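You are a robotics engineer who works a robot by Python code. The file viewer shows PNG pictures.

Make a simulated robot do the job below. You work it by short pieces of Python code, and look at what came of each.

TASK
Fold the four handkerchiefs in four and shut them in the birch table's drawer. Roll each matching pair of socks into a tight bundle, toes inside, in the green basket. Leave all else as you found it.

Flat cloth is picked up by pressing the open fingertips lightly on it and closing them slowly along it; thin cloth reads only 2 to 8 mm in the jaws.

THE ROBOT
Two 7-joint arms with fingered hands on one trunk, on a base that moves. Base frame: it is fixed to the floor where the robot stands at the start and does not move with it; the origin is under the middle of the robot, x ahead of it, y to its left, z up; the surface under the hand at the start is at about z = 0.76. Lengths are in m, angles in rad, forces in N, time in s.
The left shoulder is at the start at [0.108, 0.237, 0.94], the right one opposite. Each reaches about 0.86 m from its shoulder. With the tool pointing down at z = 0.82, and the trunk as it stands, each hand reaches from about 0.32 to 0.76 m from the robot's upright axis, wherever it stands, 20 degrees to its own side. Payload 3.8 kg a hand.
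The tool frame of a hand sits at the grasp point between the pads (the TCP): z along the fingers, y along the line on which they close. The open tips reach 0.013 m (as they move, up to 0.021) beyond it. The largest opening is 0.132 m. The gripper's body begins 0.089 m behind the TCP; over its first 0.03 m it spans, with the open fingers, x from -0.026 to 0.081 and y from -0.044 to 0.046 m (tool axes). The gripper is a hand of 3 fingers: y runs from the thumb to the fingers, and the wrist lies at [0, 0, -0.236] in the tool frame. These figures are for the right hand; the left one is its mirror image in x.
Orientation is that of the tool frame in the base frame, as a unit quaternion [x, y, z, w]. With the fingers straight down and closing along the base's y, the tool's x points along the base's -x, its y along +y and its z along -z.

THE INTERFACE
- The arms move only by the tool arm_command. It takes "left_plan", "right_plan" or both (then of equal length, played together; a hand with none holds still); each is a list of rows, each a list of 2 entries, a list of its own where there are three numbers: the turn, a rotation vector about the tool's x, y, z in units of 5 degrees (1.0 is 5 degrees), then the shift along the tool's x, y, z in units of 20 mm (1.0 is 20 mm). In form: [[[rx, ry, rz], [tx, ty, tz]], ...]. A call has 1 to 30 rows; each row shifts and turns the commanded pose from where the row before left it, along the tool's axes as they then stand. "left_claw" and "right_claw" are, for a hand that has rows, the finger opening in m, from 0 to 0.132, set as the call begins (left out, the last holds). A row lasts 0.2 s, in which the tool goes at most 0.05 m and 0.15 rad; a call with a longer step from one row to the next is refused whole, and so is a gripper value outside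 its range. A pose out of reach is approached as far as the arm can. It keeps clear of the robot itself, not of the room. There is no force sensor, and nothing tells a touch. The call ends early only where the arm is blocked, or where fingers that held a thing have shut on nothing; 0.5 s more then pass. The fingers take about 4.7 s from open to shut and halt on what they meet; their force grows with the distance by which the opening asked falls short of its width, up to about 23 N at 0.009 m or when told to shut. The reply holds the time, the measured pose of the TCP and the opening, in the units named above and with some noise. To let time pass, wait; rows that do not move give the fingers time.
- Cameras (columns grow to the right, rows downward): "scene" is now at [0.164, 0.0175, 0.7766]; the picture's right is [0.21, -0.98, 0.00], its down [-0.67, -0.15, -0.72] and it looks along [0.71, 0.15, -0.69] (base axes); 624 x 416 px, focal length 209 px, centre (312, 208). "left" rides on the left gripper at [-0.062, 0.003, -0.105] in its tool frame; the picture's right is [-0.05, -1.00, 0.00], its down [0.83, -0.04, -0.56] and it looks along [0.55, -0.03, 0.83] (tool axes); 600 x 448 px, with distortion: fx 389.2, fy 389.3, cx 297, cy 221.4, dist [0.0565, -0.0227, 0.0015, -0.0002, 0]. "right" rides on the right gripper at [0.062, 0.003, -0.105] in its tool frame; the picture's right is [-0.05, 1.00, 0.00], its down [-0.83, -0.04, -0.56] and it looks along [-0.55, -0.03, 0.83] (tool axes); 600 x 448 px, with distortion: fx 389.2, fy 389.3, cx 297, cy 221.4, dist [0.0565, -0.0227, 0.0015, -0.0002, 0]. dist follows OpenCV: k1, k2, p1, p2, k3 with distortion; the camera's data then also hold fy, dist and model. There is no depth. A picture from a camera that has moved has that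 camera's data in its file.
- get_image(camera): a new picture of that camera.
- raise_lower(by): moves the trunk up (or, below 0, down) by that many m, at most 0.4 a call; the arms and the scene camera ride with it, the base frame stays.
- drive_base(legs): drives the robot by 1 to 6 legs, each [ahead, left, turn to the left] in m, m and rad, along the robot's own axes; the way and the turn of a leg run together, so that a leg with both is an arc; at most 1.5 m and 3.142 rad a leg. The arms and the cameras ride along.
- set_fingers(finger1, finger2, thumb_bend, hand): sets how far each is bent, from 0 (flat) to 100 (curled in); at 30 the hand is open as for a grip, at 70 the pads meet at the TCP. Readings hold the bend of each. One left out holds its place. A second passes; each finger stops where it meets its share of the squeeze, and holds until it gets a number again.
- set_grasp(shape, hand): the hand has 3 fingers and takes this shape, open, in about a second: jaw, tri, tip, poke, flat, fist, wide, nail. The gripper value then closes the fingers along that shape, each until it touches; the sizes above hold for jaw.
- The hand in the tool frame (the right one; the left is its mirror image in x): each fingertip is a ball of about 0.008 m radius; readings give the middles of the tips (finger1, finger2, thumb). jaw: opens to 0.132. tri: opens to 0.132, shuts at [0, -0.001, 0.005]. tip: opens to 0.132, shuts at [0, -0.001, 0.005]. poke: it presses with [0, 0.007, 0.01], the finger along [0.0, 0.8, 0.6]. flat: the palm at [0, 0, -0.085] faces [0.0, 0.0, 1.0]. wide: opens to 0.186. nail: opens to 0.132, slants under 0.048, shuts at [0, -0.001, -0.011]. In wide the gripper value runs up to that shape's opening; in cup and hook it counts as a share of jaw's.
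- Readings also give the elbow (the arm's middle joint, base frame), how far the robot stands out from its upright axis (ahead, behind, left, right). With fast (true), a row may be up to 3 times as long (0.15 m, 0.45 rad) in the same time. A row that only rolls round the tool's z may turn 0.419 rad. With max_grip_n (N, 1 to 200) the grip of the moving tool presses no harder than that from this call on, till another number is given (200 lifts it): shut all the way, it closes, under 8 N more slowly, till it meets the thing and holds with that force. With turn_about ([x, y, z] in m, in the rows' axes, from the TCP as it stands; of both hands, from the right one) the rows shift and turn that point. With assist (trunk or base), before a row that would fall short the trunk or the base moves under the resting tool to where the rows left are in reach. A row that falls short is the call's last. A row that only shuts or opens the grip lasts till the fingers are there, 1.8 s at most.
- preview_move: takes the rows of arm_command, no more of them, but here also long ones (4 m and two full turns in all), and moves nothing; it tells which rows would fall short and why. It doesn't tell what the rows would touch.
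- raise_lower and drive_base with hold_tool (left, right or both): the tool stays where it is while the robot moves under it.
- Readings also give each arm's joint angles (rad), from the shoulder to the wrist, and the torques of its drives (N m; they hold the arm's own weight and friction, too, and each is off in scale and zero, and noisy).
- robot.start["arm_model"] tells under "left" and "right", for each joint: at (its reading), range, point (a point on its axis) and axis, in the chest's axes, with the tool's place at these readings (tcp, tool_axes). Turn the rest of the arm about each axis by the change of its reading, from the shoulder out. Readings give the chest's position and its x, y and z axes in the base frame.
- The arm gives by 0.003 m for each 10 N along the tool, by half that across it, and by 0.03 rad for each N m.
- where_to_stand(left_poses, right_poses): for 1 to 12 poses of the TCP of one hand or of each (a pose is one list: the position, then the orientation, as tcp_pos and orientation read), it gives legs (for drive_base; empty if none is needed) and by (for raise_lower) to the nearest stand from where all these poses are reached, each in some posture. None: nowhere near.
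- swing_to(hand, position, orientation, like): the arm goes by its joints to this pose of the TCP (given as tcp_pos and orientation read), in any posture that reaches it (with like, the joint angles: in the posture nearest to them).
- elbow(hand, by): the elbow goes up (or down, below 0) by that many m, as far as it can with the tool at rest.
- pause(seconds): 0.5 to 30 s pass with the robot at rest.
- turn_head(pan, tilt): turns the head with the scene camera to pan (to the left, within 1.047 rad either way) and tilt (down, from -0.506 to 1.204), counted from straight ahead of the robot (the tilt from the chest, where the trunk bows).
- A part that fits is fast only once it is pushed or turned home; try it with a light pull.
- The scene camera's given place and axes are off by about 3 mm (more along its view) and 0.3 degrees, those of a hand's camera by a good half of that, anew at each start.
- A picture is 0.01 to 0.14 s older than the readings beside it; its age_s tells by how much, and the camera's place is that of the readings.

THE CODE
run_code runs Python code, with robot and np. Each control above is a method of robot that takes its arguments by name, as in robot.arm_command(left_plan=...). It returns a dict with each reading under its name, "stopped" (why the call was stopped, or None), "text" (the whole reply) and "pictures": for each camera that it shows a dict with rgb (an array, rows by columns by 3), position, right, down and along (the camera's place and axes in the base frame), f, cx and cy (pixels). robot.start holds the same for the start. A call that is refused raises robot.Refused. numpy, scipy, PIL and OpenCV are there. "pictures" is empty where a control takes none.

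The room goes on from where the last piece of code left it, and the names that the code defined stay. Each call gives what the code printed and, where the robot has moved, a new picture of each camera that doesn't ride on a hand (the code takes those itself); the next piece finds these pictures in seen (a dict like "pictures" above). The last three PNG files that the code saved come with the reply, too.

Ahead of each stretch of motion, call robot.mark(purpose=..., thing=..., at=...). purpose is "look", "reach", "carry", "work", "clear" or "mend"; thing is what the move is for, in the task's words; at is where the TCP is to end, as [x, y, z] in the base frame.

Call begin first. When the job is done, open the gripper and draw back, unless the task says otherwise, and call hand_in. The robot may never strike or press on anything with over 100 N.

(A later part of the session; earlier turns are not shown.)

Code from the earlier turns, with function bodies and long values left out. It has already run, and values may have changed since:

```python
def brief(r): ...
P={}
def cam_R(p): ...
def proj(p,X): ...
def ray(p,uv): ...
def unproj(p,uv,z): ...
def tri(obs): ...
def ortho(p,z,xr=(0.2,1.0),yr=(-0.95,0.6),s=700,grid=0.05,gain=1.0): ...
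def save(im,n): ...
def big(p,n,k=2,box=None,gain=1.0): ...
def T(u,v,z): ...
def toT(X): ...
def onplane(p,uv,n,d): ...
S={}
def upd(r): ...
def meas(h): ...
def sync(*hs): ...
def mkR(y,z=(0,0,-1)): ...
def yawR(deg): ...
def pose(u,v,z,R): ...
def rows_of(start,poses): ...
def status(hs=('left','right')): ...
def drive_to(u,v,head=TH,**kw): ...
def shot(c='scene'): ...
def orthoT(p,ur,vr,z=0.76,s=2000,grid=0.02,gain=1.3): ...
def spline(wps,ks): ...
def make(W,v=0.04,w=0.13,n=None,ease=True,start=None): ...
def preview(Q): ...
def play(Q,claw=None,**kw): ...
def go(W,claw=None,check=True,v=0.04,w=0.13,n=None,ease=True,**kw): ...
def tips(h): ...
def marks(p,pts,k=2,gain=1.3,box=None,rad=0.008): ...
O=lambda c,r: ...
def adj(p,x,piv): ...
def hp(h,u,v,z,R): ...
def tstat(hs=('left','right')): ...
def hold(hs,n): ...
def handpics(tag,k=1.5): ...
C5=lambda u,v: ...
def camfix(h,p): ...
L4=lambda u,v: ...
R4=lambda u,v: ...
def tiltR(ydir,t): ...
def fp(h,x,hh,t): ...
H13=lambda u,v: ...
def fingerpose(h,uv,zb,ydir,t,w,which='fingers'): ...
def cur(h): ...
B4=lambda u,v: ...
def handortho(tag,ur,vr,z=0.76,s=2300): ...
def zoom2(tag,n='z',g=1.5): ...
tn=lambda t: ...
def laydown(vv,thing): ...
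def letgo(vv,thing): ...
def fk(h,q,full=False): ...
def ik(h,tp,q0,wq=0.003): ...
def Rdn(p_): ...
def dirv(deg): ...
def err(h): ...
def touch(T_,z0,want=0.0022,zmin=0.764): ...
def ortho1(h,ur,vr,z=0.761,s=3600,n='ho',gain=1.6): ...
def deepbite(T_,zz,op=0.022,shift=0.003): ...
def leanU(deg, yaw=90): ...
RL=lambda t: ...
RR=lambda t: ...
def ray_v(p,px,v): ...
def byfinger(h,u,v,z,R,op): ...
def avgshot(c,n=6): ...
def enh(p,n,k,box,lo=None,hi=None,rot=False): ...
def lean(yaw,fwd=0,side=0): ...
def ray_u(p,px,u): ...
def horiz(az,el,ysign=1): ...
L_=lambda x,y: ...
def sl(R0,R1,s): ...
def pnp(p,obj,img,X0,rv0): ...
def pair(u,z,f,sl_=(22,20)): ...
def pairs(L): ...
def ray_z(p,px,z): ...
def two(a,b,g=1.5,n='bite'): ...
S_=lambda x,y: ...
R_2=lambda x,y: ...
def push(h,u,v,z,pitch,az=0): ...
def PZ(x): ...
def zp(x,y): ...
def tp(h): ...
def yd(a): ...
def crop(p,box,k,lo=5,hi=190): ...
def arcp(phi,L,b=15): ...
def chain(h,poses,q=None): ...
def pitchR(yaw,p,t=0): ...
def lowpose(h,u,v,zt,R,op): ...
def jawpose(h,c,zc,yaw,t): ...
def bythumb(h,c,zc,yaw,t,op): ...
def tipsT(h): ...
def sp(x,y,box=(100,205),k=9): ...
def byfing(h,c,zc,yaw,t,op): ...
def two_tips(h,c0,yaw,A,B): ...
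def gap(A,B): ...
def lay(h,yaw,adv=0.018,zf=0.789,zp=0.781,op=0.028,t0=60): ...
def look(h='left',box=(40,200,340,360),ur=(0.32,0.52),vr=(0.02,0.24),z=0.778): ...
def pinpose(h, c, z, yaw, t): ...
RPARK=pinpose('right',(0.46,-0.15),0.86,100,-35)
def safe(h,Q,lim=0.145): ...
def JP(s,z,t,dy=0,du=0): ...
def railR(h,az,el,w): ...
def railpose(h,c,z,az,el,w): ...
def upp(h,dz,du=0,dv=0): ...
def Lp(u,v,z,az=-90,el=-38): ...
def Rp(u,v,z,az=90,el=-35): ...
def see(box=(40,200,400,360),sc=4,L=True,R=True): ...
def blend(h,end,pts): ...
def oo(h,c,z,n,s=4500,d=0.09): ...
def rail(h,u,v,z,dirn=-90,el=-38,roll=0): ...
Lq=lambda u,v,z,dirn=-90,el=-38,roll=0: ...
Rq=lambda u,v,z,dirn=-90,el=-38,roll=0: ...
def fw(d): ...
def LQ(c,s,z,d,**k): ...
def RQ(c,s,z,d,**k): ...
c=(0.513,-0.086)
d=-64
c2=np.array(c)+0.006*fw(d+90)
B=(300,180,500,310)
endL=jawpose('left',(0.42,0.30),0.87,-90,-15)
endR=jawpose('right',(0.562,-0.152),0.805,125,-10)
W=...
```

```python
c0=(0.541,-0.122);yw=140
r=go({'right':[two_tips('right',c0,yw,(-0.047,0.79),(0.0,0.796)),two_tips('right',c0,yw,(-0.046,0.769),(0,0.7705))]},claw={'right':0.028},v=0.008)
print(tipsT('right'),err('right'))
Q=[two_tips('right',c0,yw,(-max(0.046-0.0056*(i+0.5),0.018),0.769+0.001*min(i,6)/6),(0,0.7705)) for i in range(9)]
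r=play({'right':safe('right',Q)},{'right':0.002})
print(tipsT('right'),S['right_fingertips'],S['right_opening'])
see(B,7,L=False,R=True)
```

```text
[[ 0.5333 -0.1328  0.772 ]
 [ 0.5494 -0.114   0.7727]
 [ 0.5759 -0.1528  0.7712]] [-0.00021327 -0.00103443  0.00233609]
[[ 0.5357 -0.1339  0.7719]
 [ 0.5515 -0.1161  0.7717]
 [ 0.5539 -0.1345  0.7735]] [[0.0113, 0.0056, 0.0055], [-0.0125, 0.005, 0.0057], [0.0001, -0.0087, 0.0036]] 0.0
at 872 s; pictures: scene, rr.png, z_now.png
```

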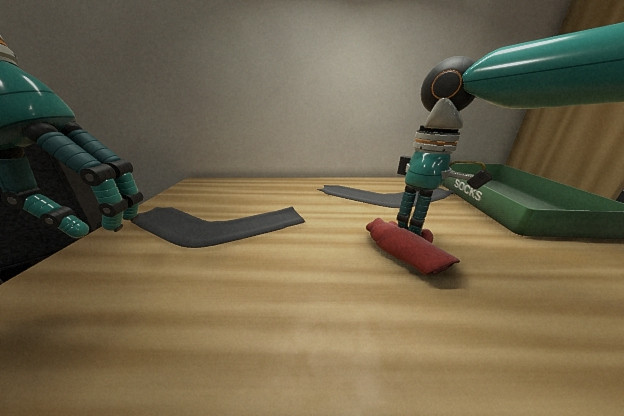

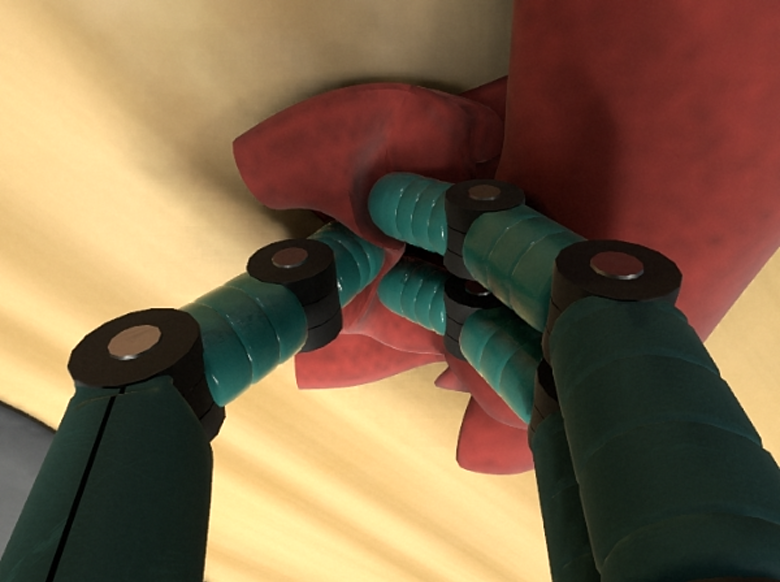

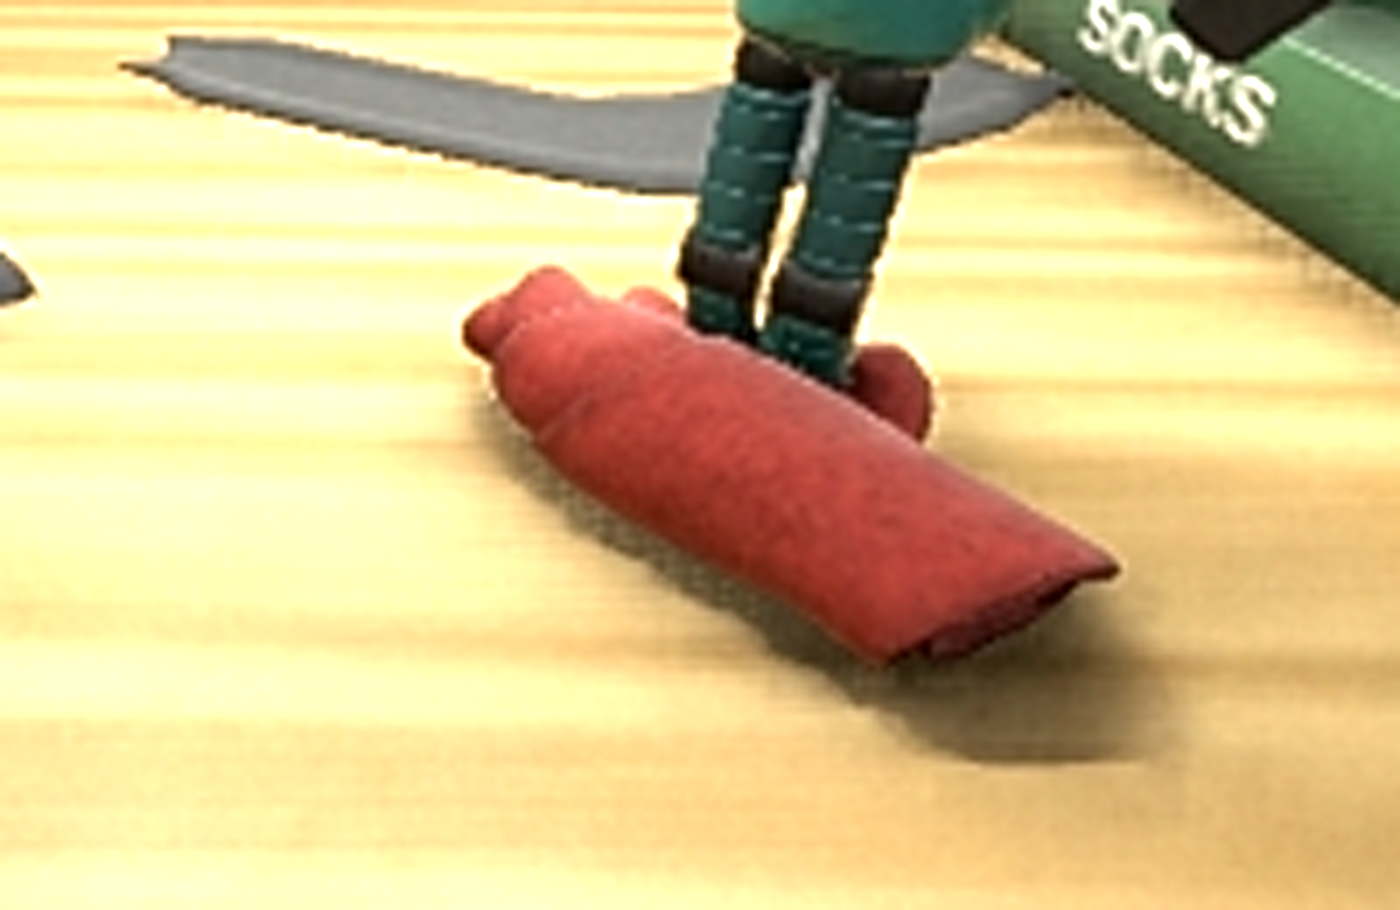

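```python
r=go({'right':[jawpose('right',(0.547,-0.128),0.80,138,-5),jawpose('right',(0.545,-0.125),0.845,132,-8)]},v=0.02)
print(S['right_fingertips'])
B=(300,130,500,300)
see(B,6,L=False,R=True)
```

```text
[[0.0121, 0.0041, 0.0053], [-0.0125, 0.005, 0.0057], [0.0, -0.0082, 0.0047]]
at 874 s; pictures: scene, rr.png, z_now.png
```

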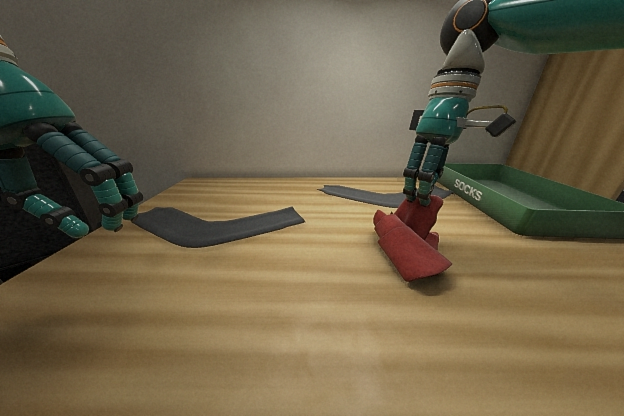

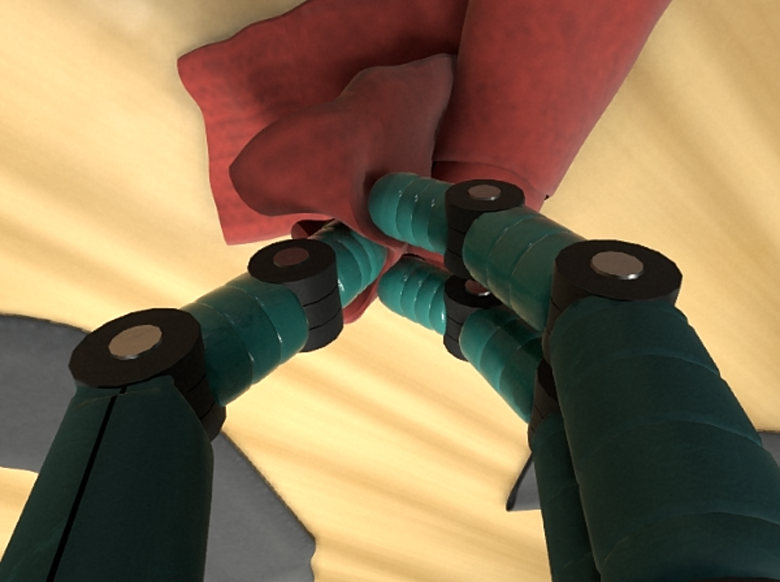

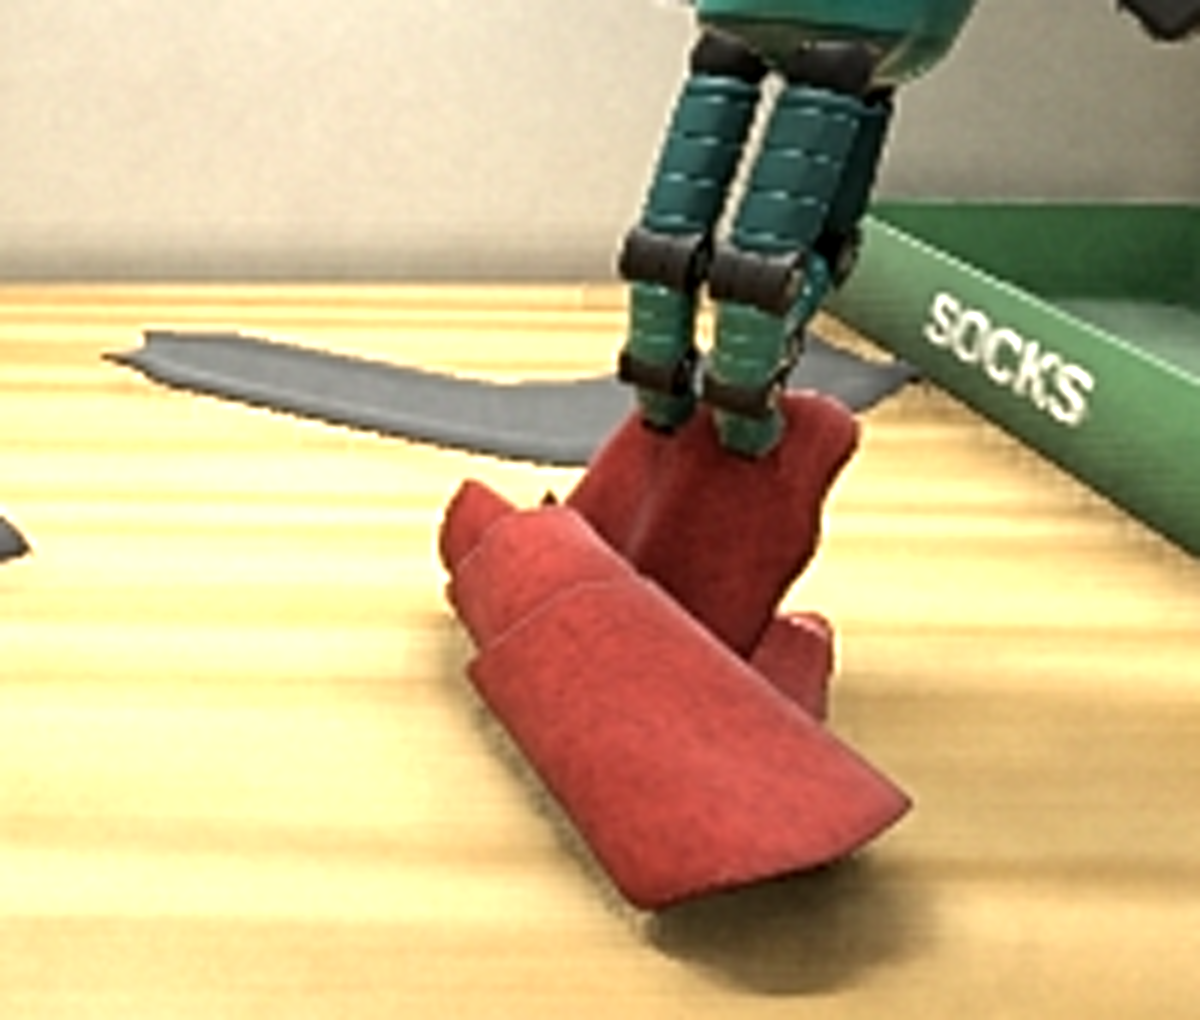

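```python
r=go({'right':[jawpose('right',(0.515,-0.075),0.89,122,-10),jawpose('right',(0.485,-0.015),0.945,112,-12)]},v=0.02)
print(S['right_fingertips'])
B=(180,60,500,340)
see(B,4,L=False,R=False)
```

```text
[[0.0121, 0.0041, 0.0053], [-0.0125, 0.005, 0.0057], [0.0, -0.0082, 0.0047]]
at 877 s; pictures: scene, z_now.png
```

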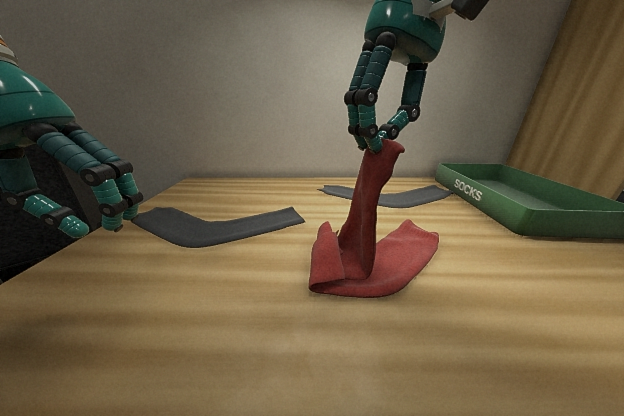

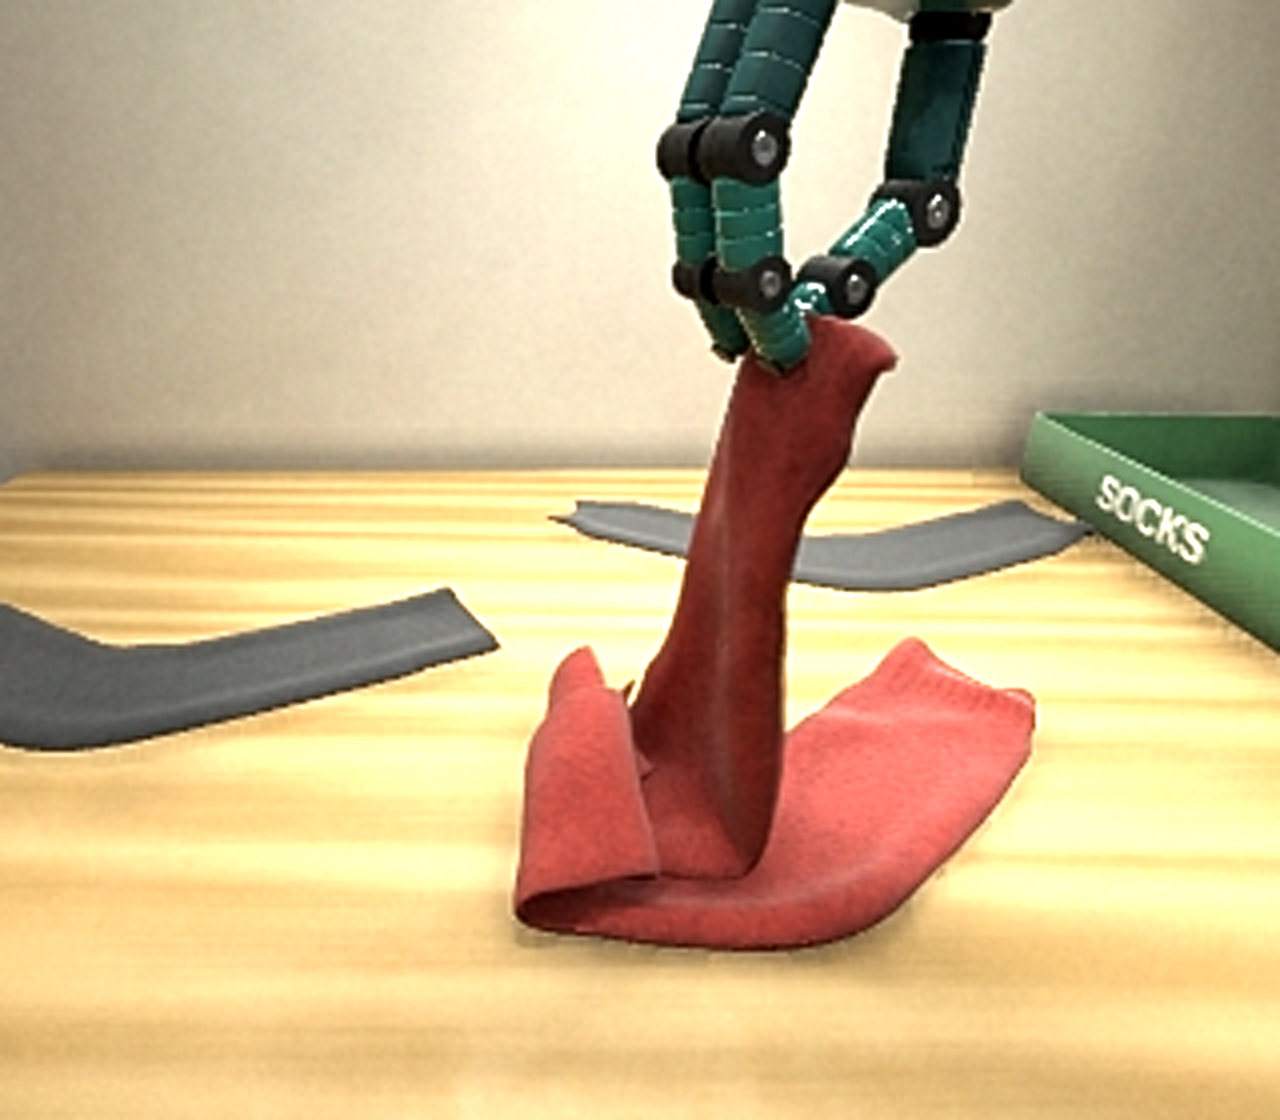

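```python
r=go({'right':[jawpose('right',(0.475,0.06),1.005,102,-16),jawpose('right',(0.475,0.14),1.065,95,-22)]},v=0.022)
print(S['right_fingertips'])
B=(100,20,460,340)
see(B,3.5,L=False,R=False)
```

```text
[[0.0121, 0.0041, 0.0053], [-0.0125, 0.005, 0.0057], [0.0, -0.0082, 0.0047]]
at 880 s; pictures: scene, z_now.png
```

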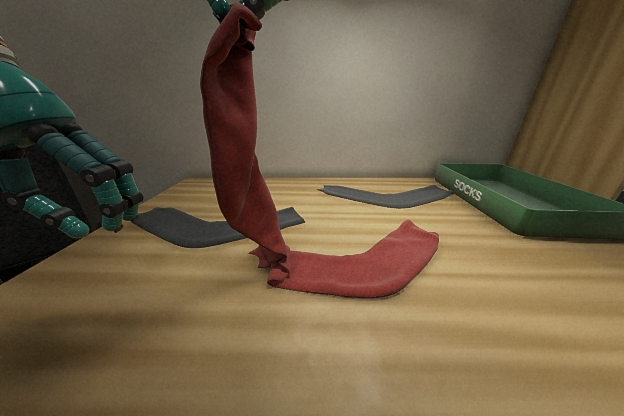

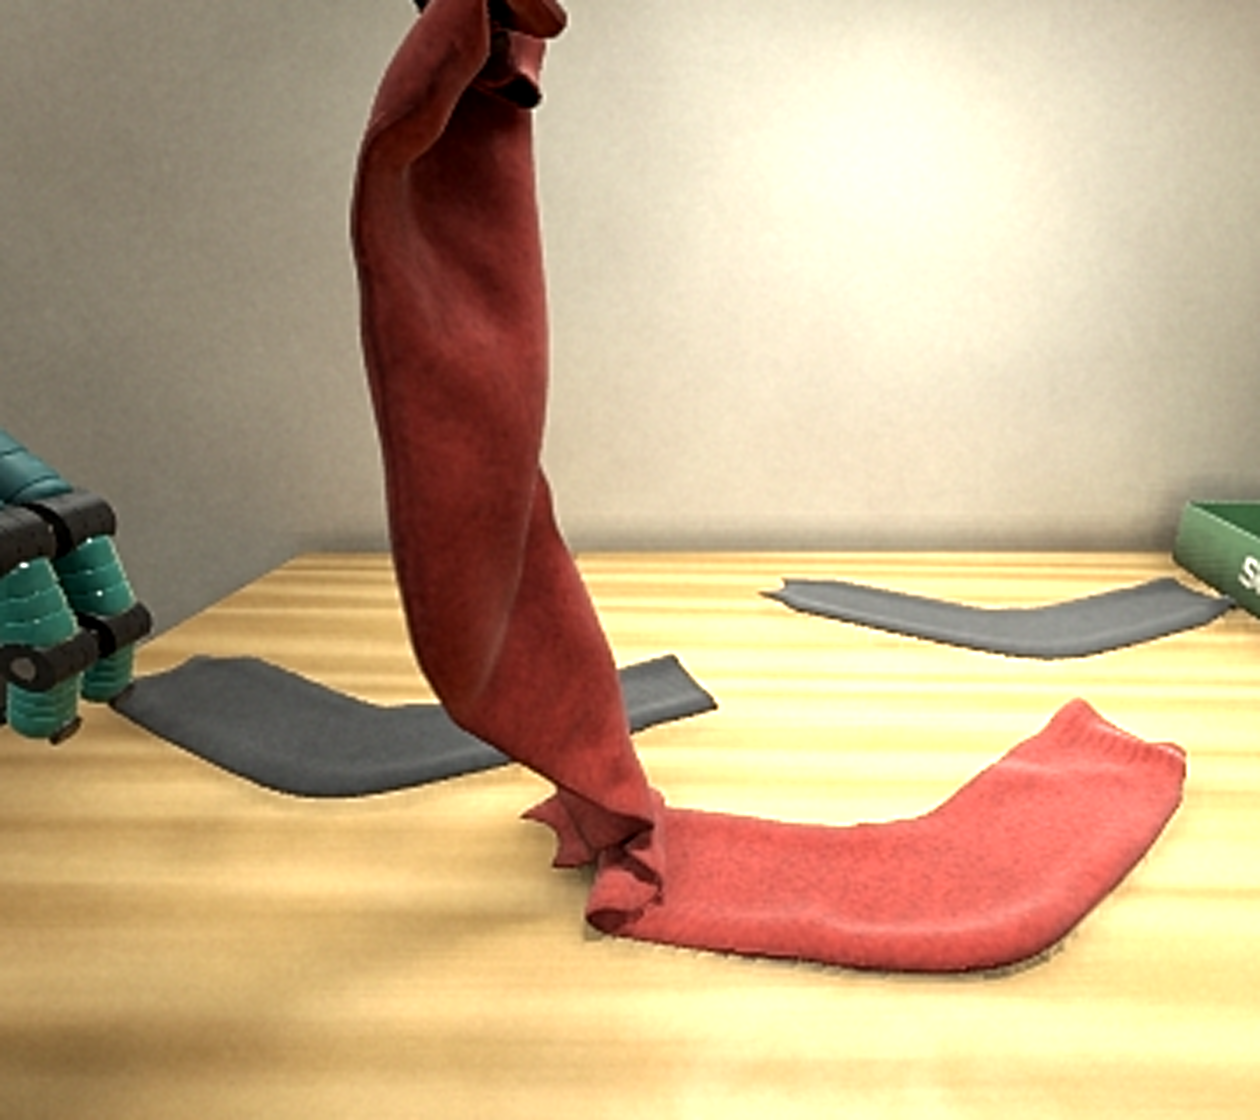

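```python
r=go({'right':[jawpose('right',(0.48,0.185),1.085,93,-25),jawpose('right',(0.482,0.205),1.118,92,-28)],'left':[jawpose('left',(0.425,0.315),0.868,-90,-15),jawpose('left',(0.43,0.33),0.865,-90,-15)]},v=0.015)
print(S['right_fingertips'])
B=(80,20,460,340)
see(B,3.5,L=True,R=False)
```

```text
[[0.0121, 0.0041, 0.0053], [-0.0125, 0.005, 0.0057], [0.0, -0.0082, 0.0047]]
at 884 s; pictures: scene, ll.png, z_now.png
```

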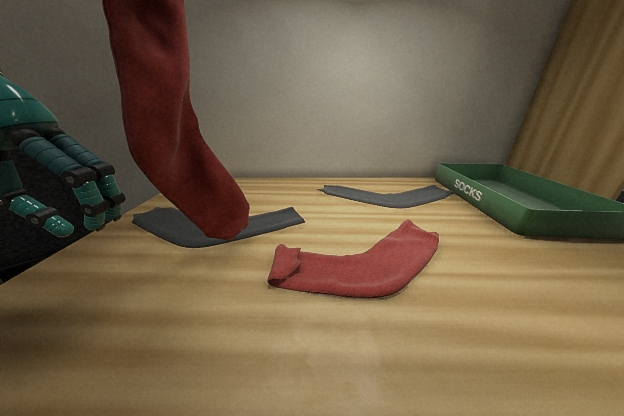

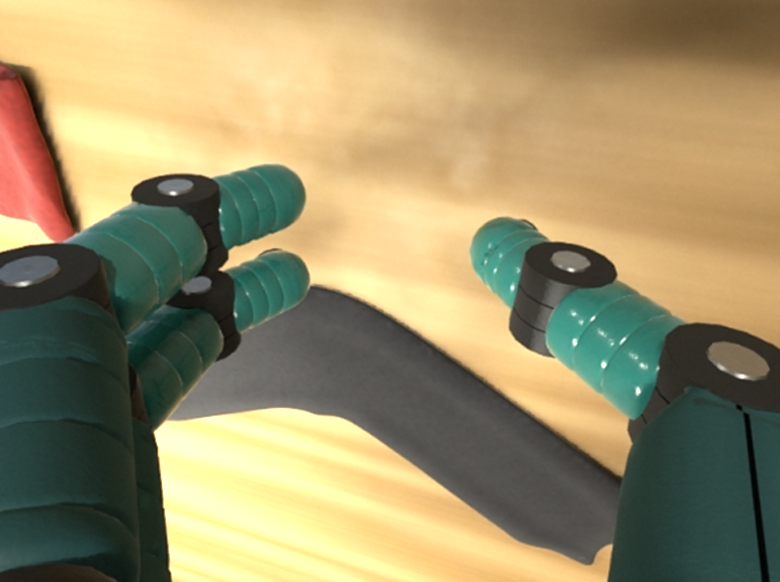

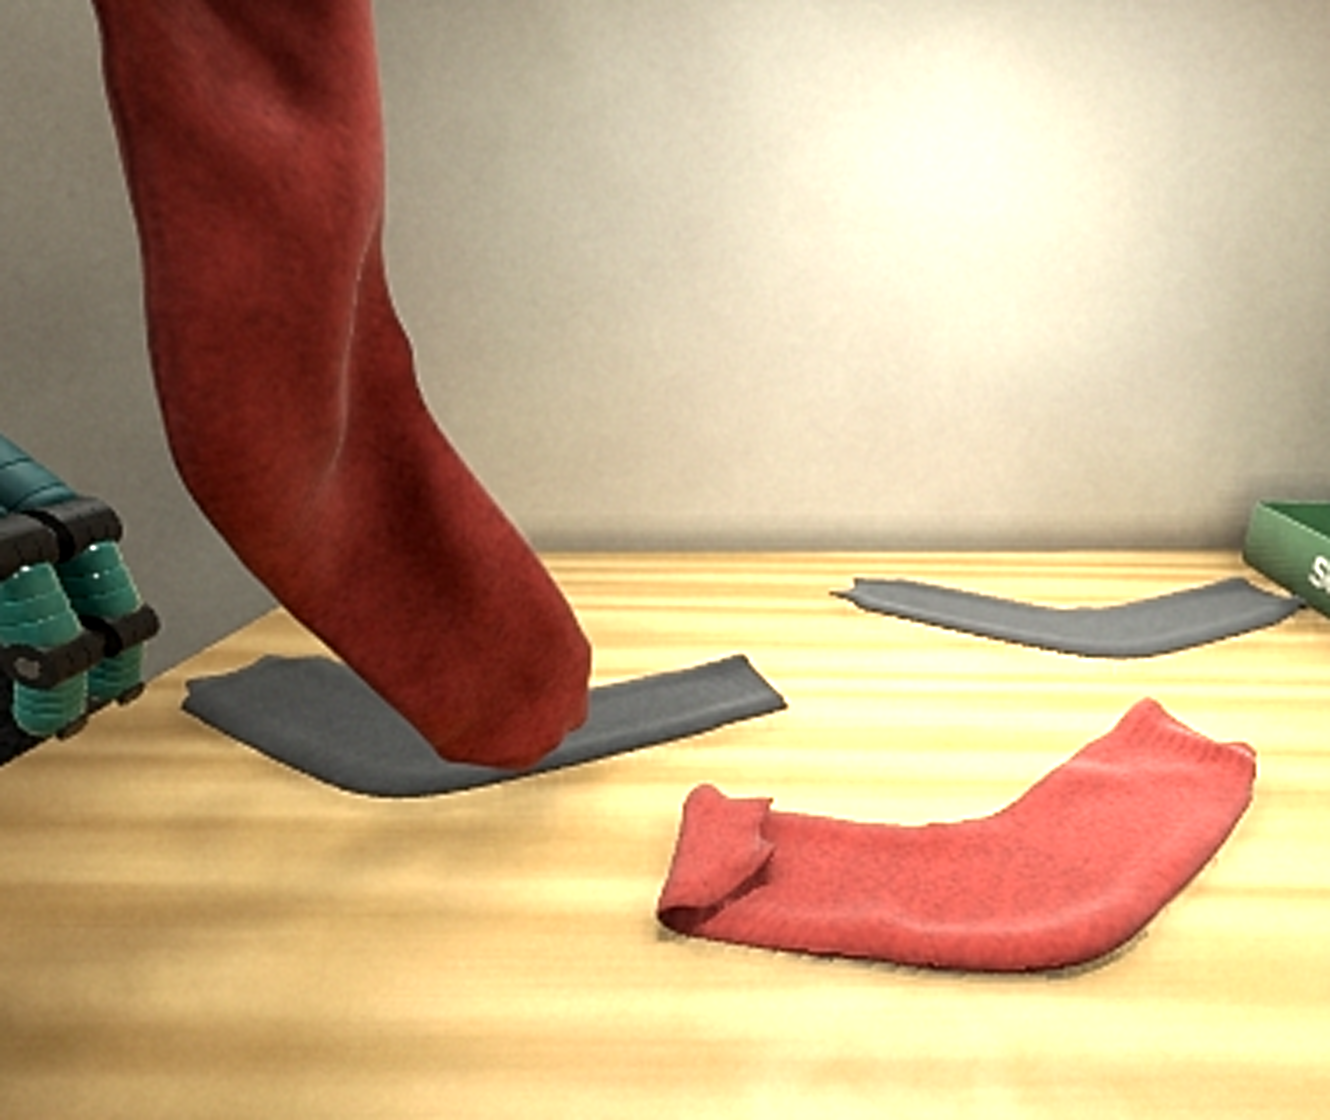

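```python
save(orthoT(P['b'],(0.38,0.66),(-0.22,0.22),z=0.763,s=3000,gain=1.4),'o1')
enh(P['b'],'z_now',8,(110,120,280,260),lo=5,hi=130)
def rayT(p,uv): return toT(p['position']),toT(ray(p,np.array(uv))[0])
for nm,uv in [('heel',(128,157)),('toe low',(228,239)),('toe right',(249,208)),('toe left',(206,236))]:
    o,dd=rayT(P['b'],uv);print(nm,[ (o+dd*(v-o[1])/dd[1]).round(3) for v in (0.18,0.195,0.21)])
```

```text
heel [array([0.356, 0.18 , 0.958]), array([0.373, 0.195, 0.955]), array([0.391, 0.21 , 0.951])]
toe low [array([0.472, 0.18 , 0.814]), array([0.504, 0.195, 0.792]), array([0.536, 0.21 , 0.771])]
toe right [array([0.586, 0.18 , 0.81 ]), array([0.632, 0.195, 0.788]), array([0.677, 0.21 , 0.766])]
toe left [array([0.42 , 0.18 , 0.854]), array([0.445, 0.195, 0.837]), array([0.471, 0.21 , 0.82 ])]
at 884 s; pictures: o1.png, z_now.png
```

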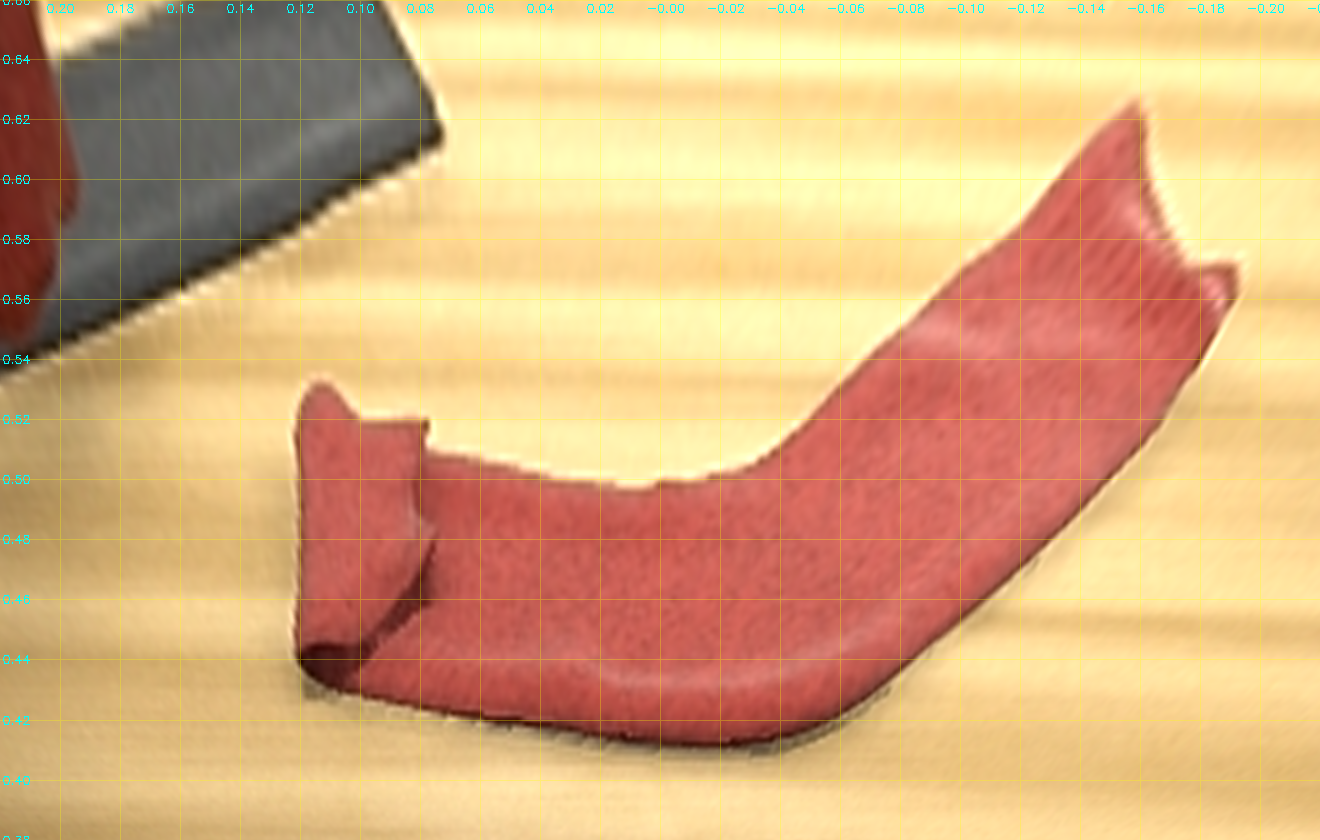

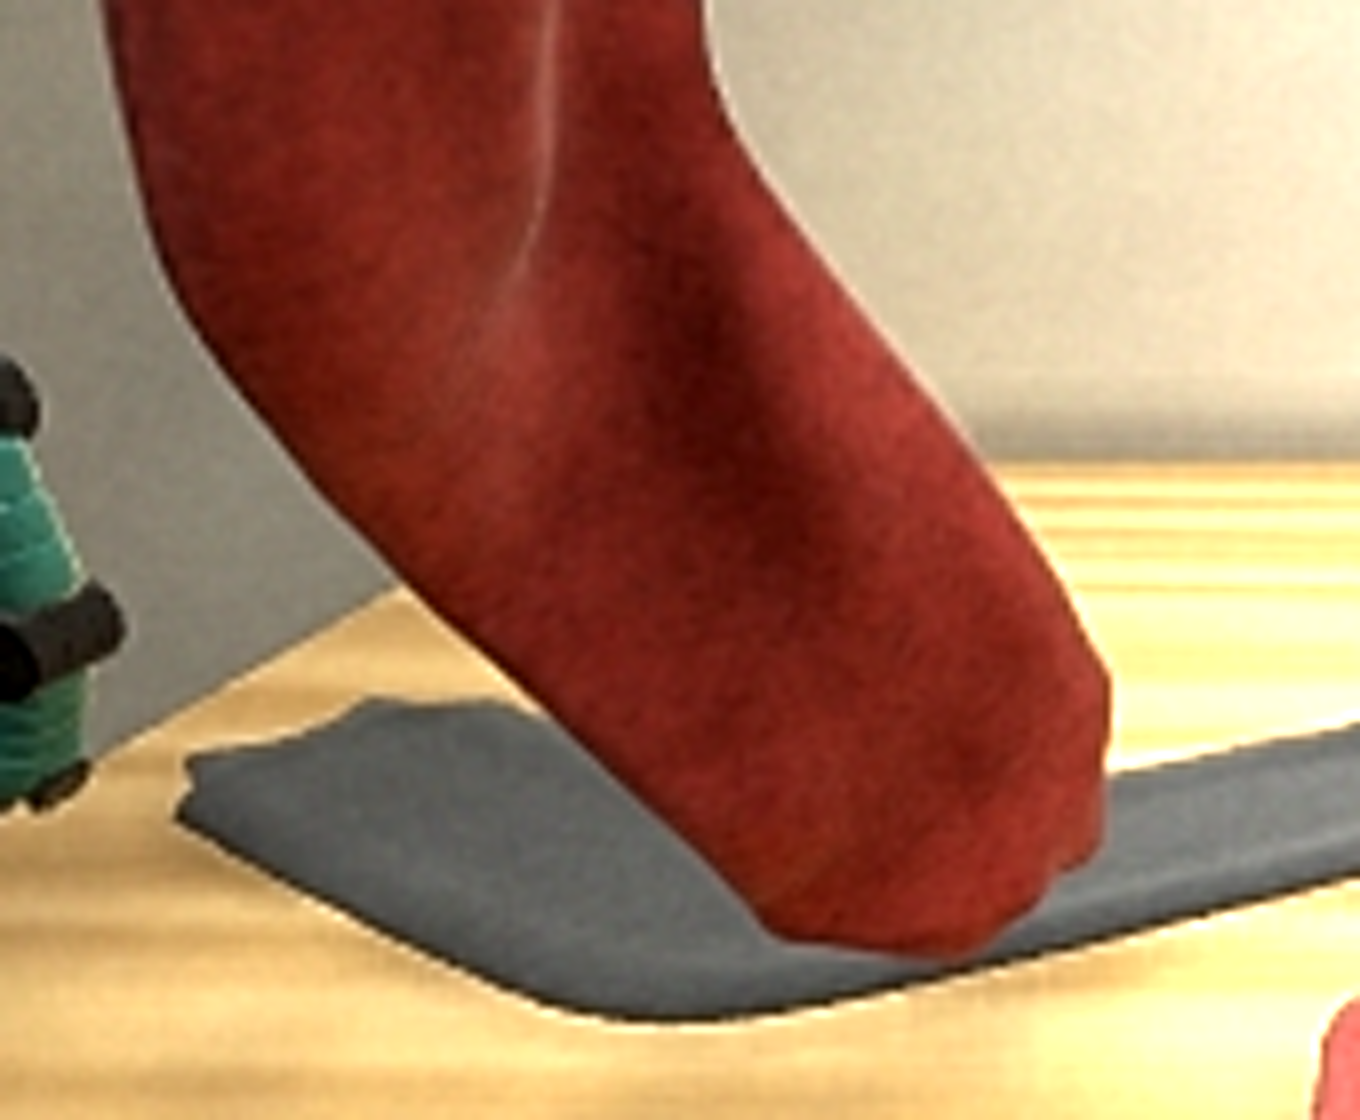

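```python
robot.mark(purpose='carry',thing='red socks',at=list(T(0.437,0.147,1.112)))
endL=railpose('left',(0.48,0.30),0.84,-90,-22,0.057)
W={'right':[jawpose('right',(0.46,0.175),1.116,102,-26),jawpose('right',(0.437,0.147),1.112,112,-24)],'left':blend('left',endL,[(0.455,0.32,0.86)])}
r=go(W,v=0.012,w=0.11)
if r:
    upd(robot.pause(seconds=0.8))
    B=(130,100,460,320)
    see(B,4,L=True,R=False)
```

```text
at 888 s; pictures: scene, ll.png, z_now.png
```

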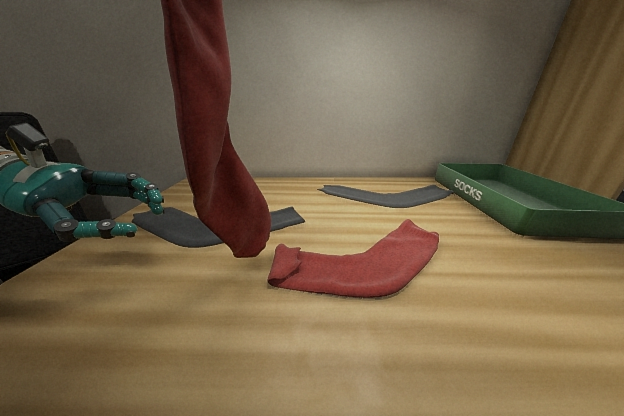

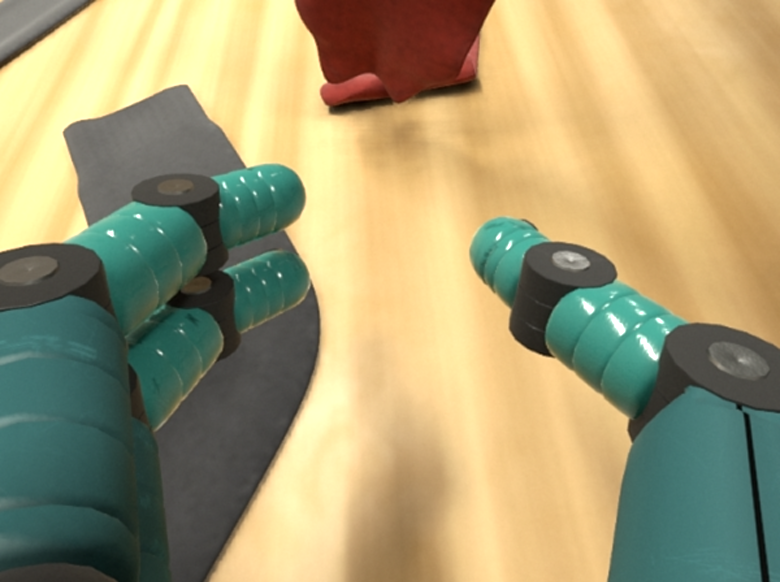

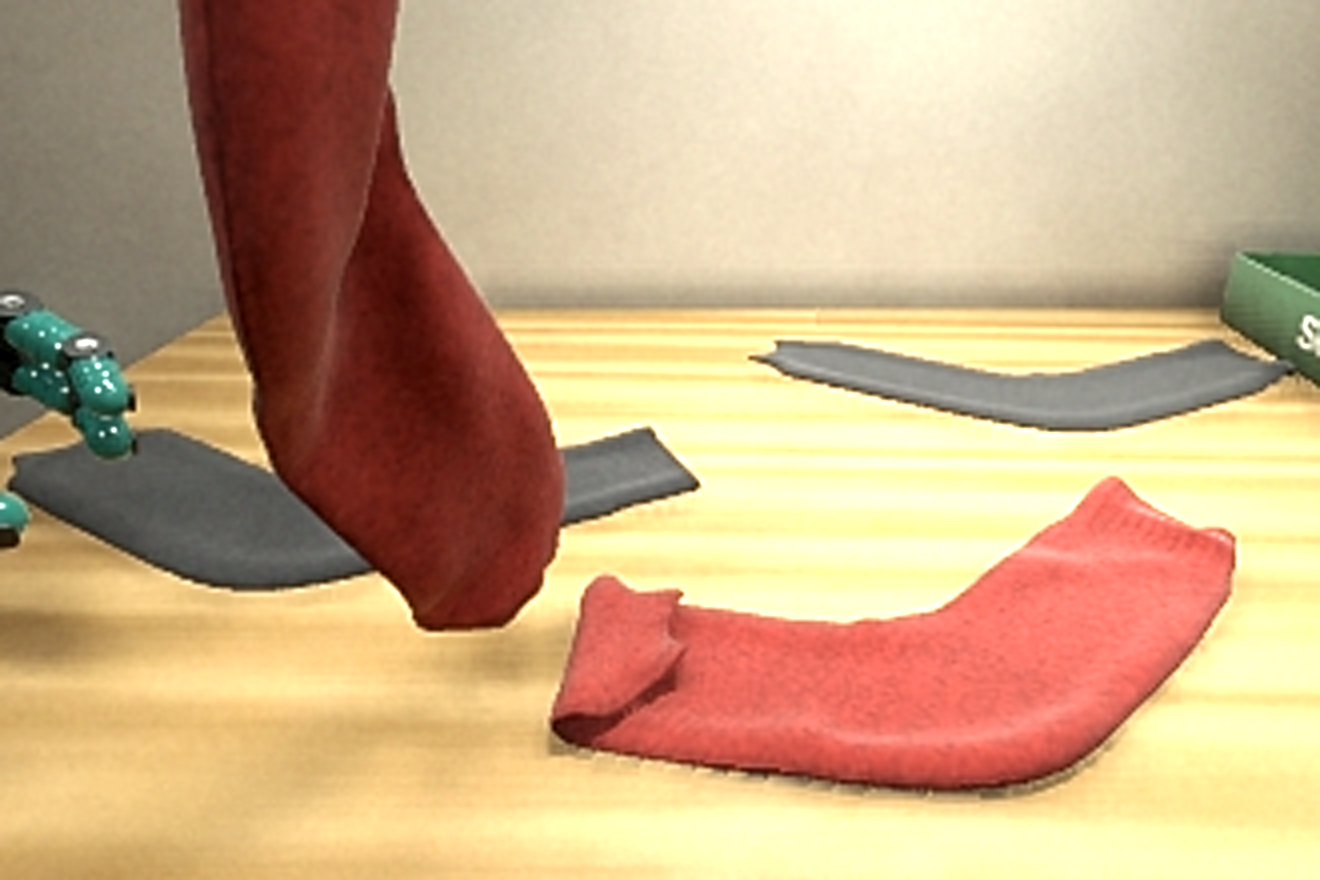

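```python
q=camfix('left',P['a'])
for a in [(400,102),(335,82),(455,78),(300,15)]:
    for b in [(420,628),(512,625),(542,585),(405,590),(562,500)]:
        X,e=tri([(q,np.array(a)/1.3),(P['b'],np.array([130+b[0]/4,100+b[1]/4]))])
        if np.abs(np.array(e)).max()<9: print(a,b,toT(X).round(3),np.array(e).ravel())
enh(P['a'],'ll',4,(200,0,420,130),lo=5,hi=140)
```

```text
(400, 102) (420, 628) [0.47  0.17  0.789] [ 7.2  6.2  2.1 -3.5]
(400, 102) (512, 625) [0.475 0.142 0.776] [-2.4 -2.3 -0.7  1.3]
(400, 102) (405, 590) [0.473 0.177 0.799] [ 1.3  1.2  0.4 -0.6]
(335, 82) (542, 585) [0.504 0.132 0.782] [ 4.8  4.7  1.1 -2.5]
(455, 78) (420, 628) [0.447 0.164 0.799] [-1.2 -1.1 -0.4  0.6]
(455, 78) (405, 590) [0.451 0.172 0.808] [-6.6 -6.3 -2.2  3.3]
(300, 15) (562, 500) [0.515 0.124 0.815] [ 3.6  4.2  0.6 -1.8]
at 888 s; pictures: ll.png
```

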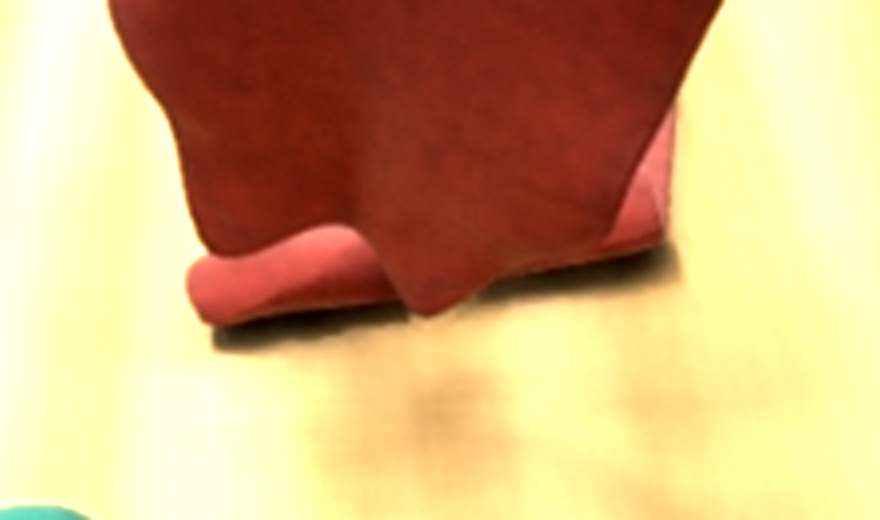

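```python
r=go({'right':[jawpose('right',(0.435,0.149),1.108,130,-22),jawpose('right',(0.434,0.149),1.10,147,-20)]},v=0.012,w=0.08)
if r:
    see(B,4,L=True,R=False)
    enh(P['a'],'ll',4,(180,0,440,150),lo=5,hi=140)
```

```text
at 891 s; pictures: scene, z_now.png, ll.png
```

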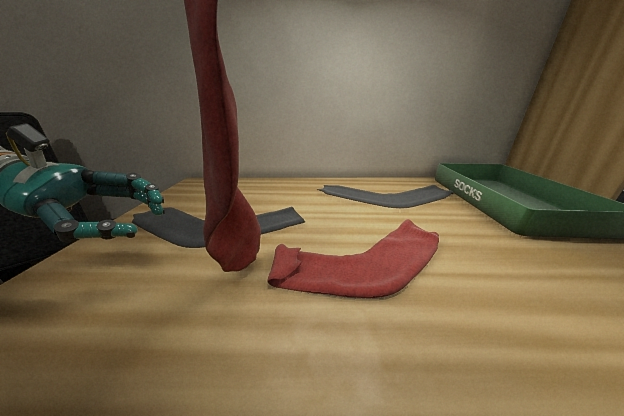

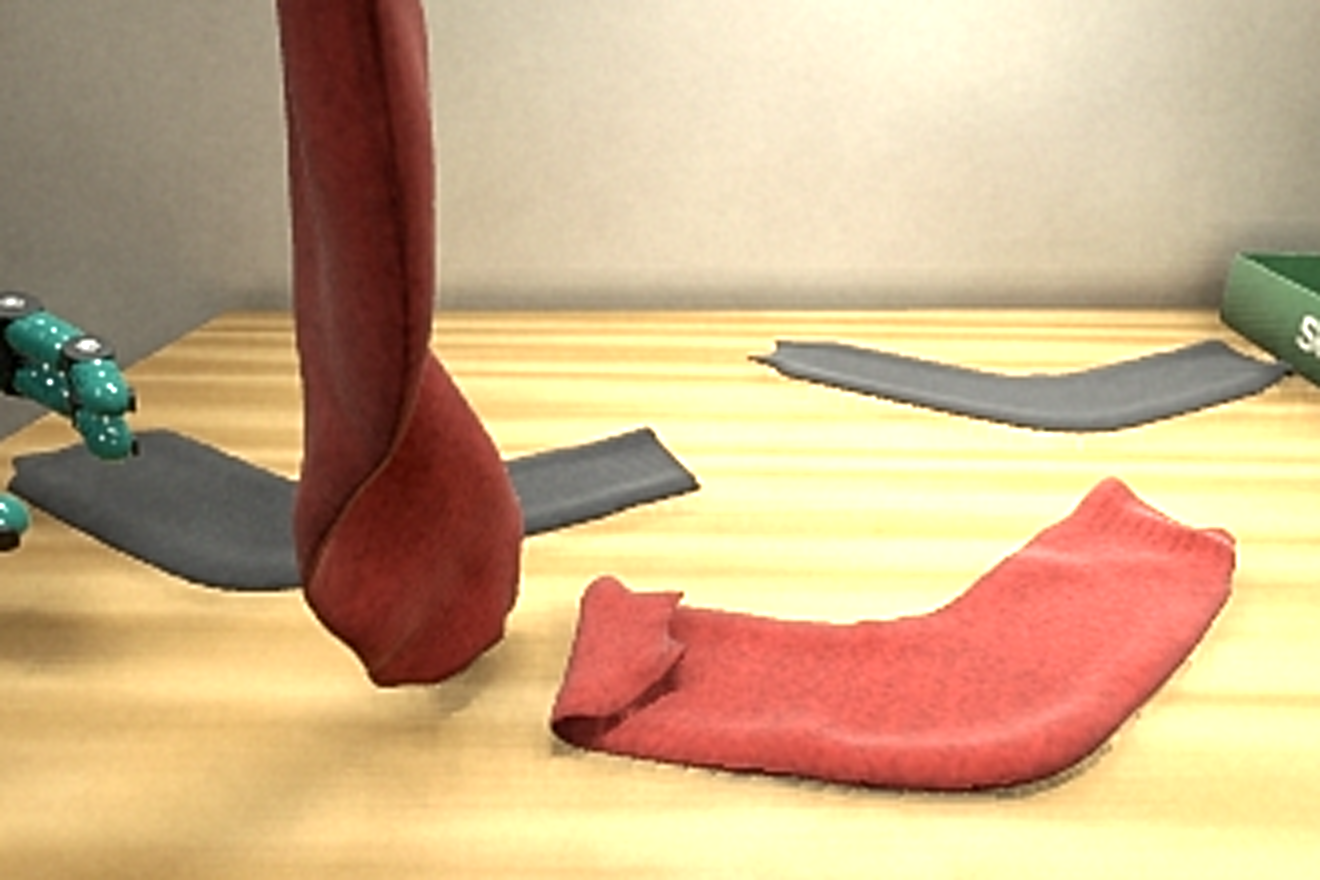

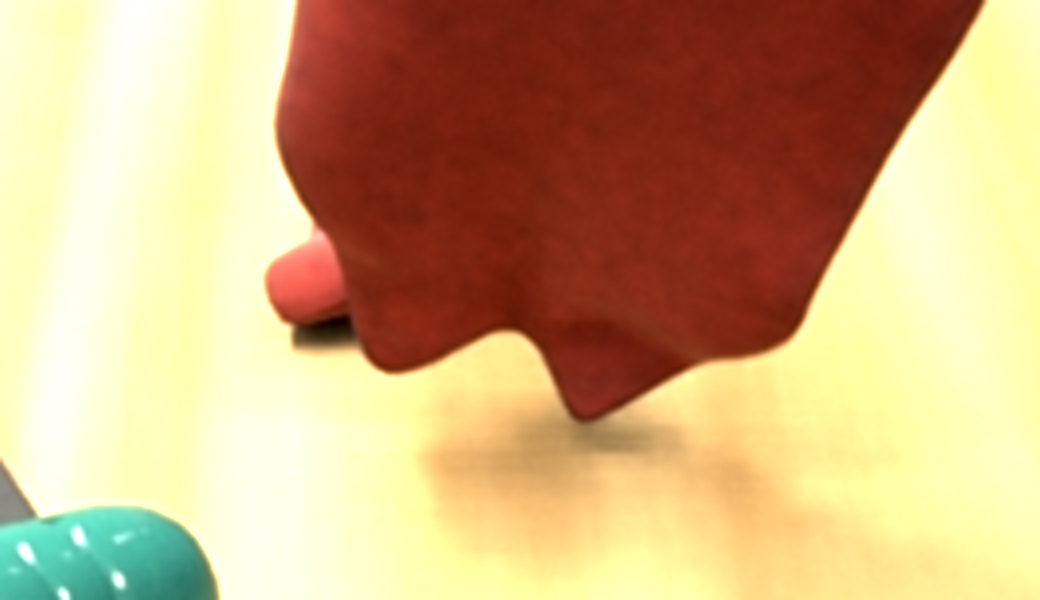

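```python
print(ray_z(camfix('left',P['a']),np.array([326,105]),0.766).round(3),ray_z(camfix('left',P['a']),np.array([278,93]),0.775).round(3))
r=go({'right':[jawpose('right',(0.441,0.122),1.082,146,-20),jawpose('right',(0.466,0.05),0.995,141,-20)]},v=0.014,w=0.08)
if r:
    see(B,4,L=True,R=False)
    oo('left',(0.47,0.12),0.765,'hoL',d=0.11,s=3600)
```

```text
[0.464 0.163 0.766] [0.495 0.154 0.775]
at 894 s; pictures: scene, ll.png, z_now.png, hoL.png
```

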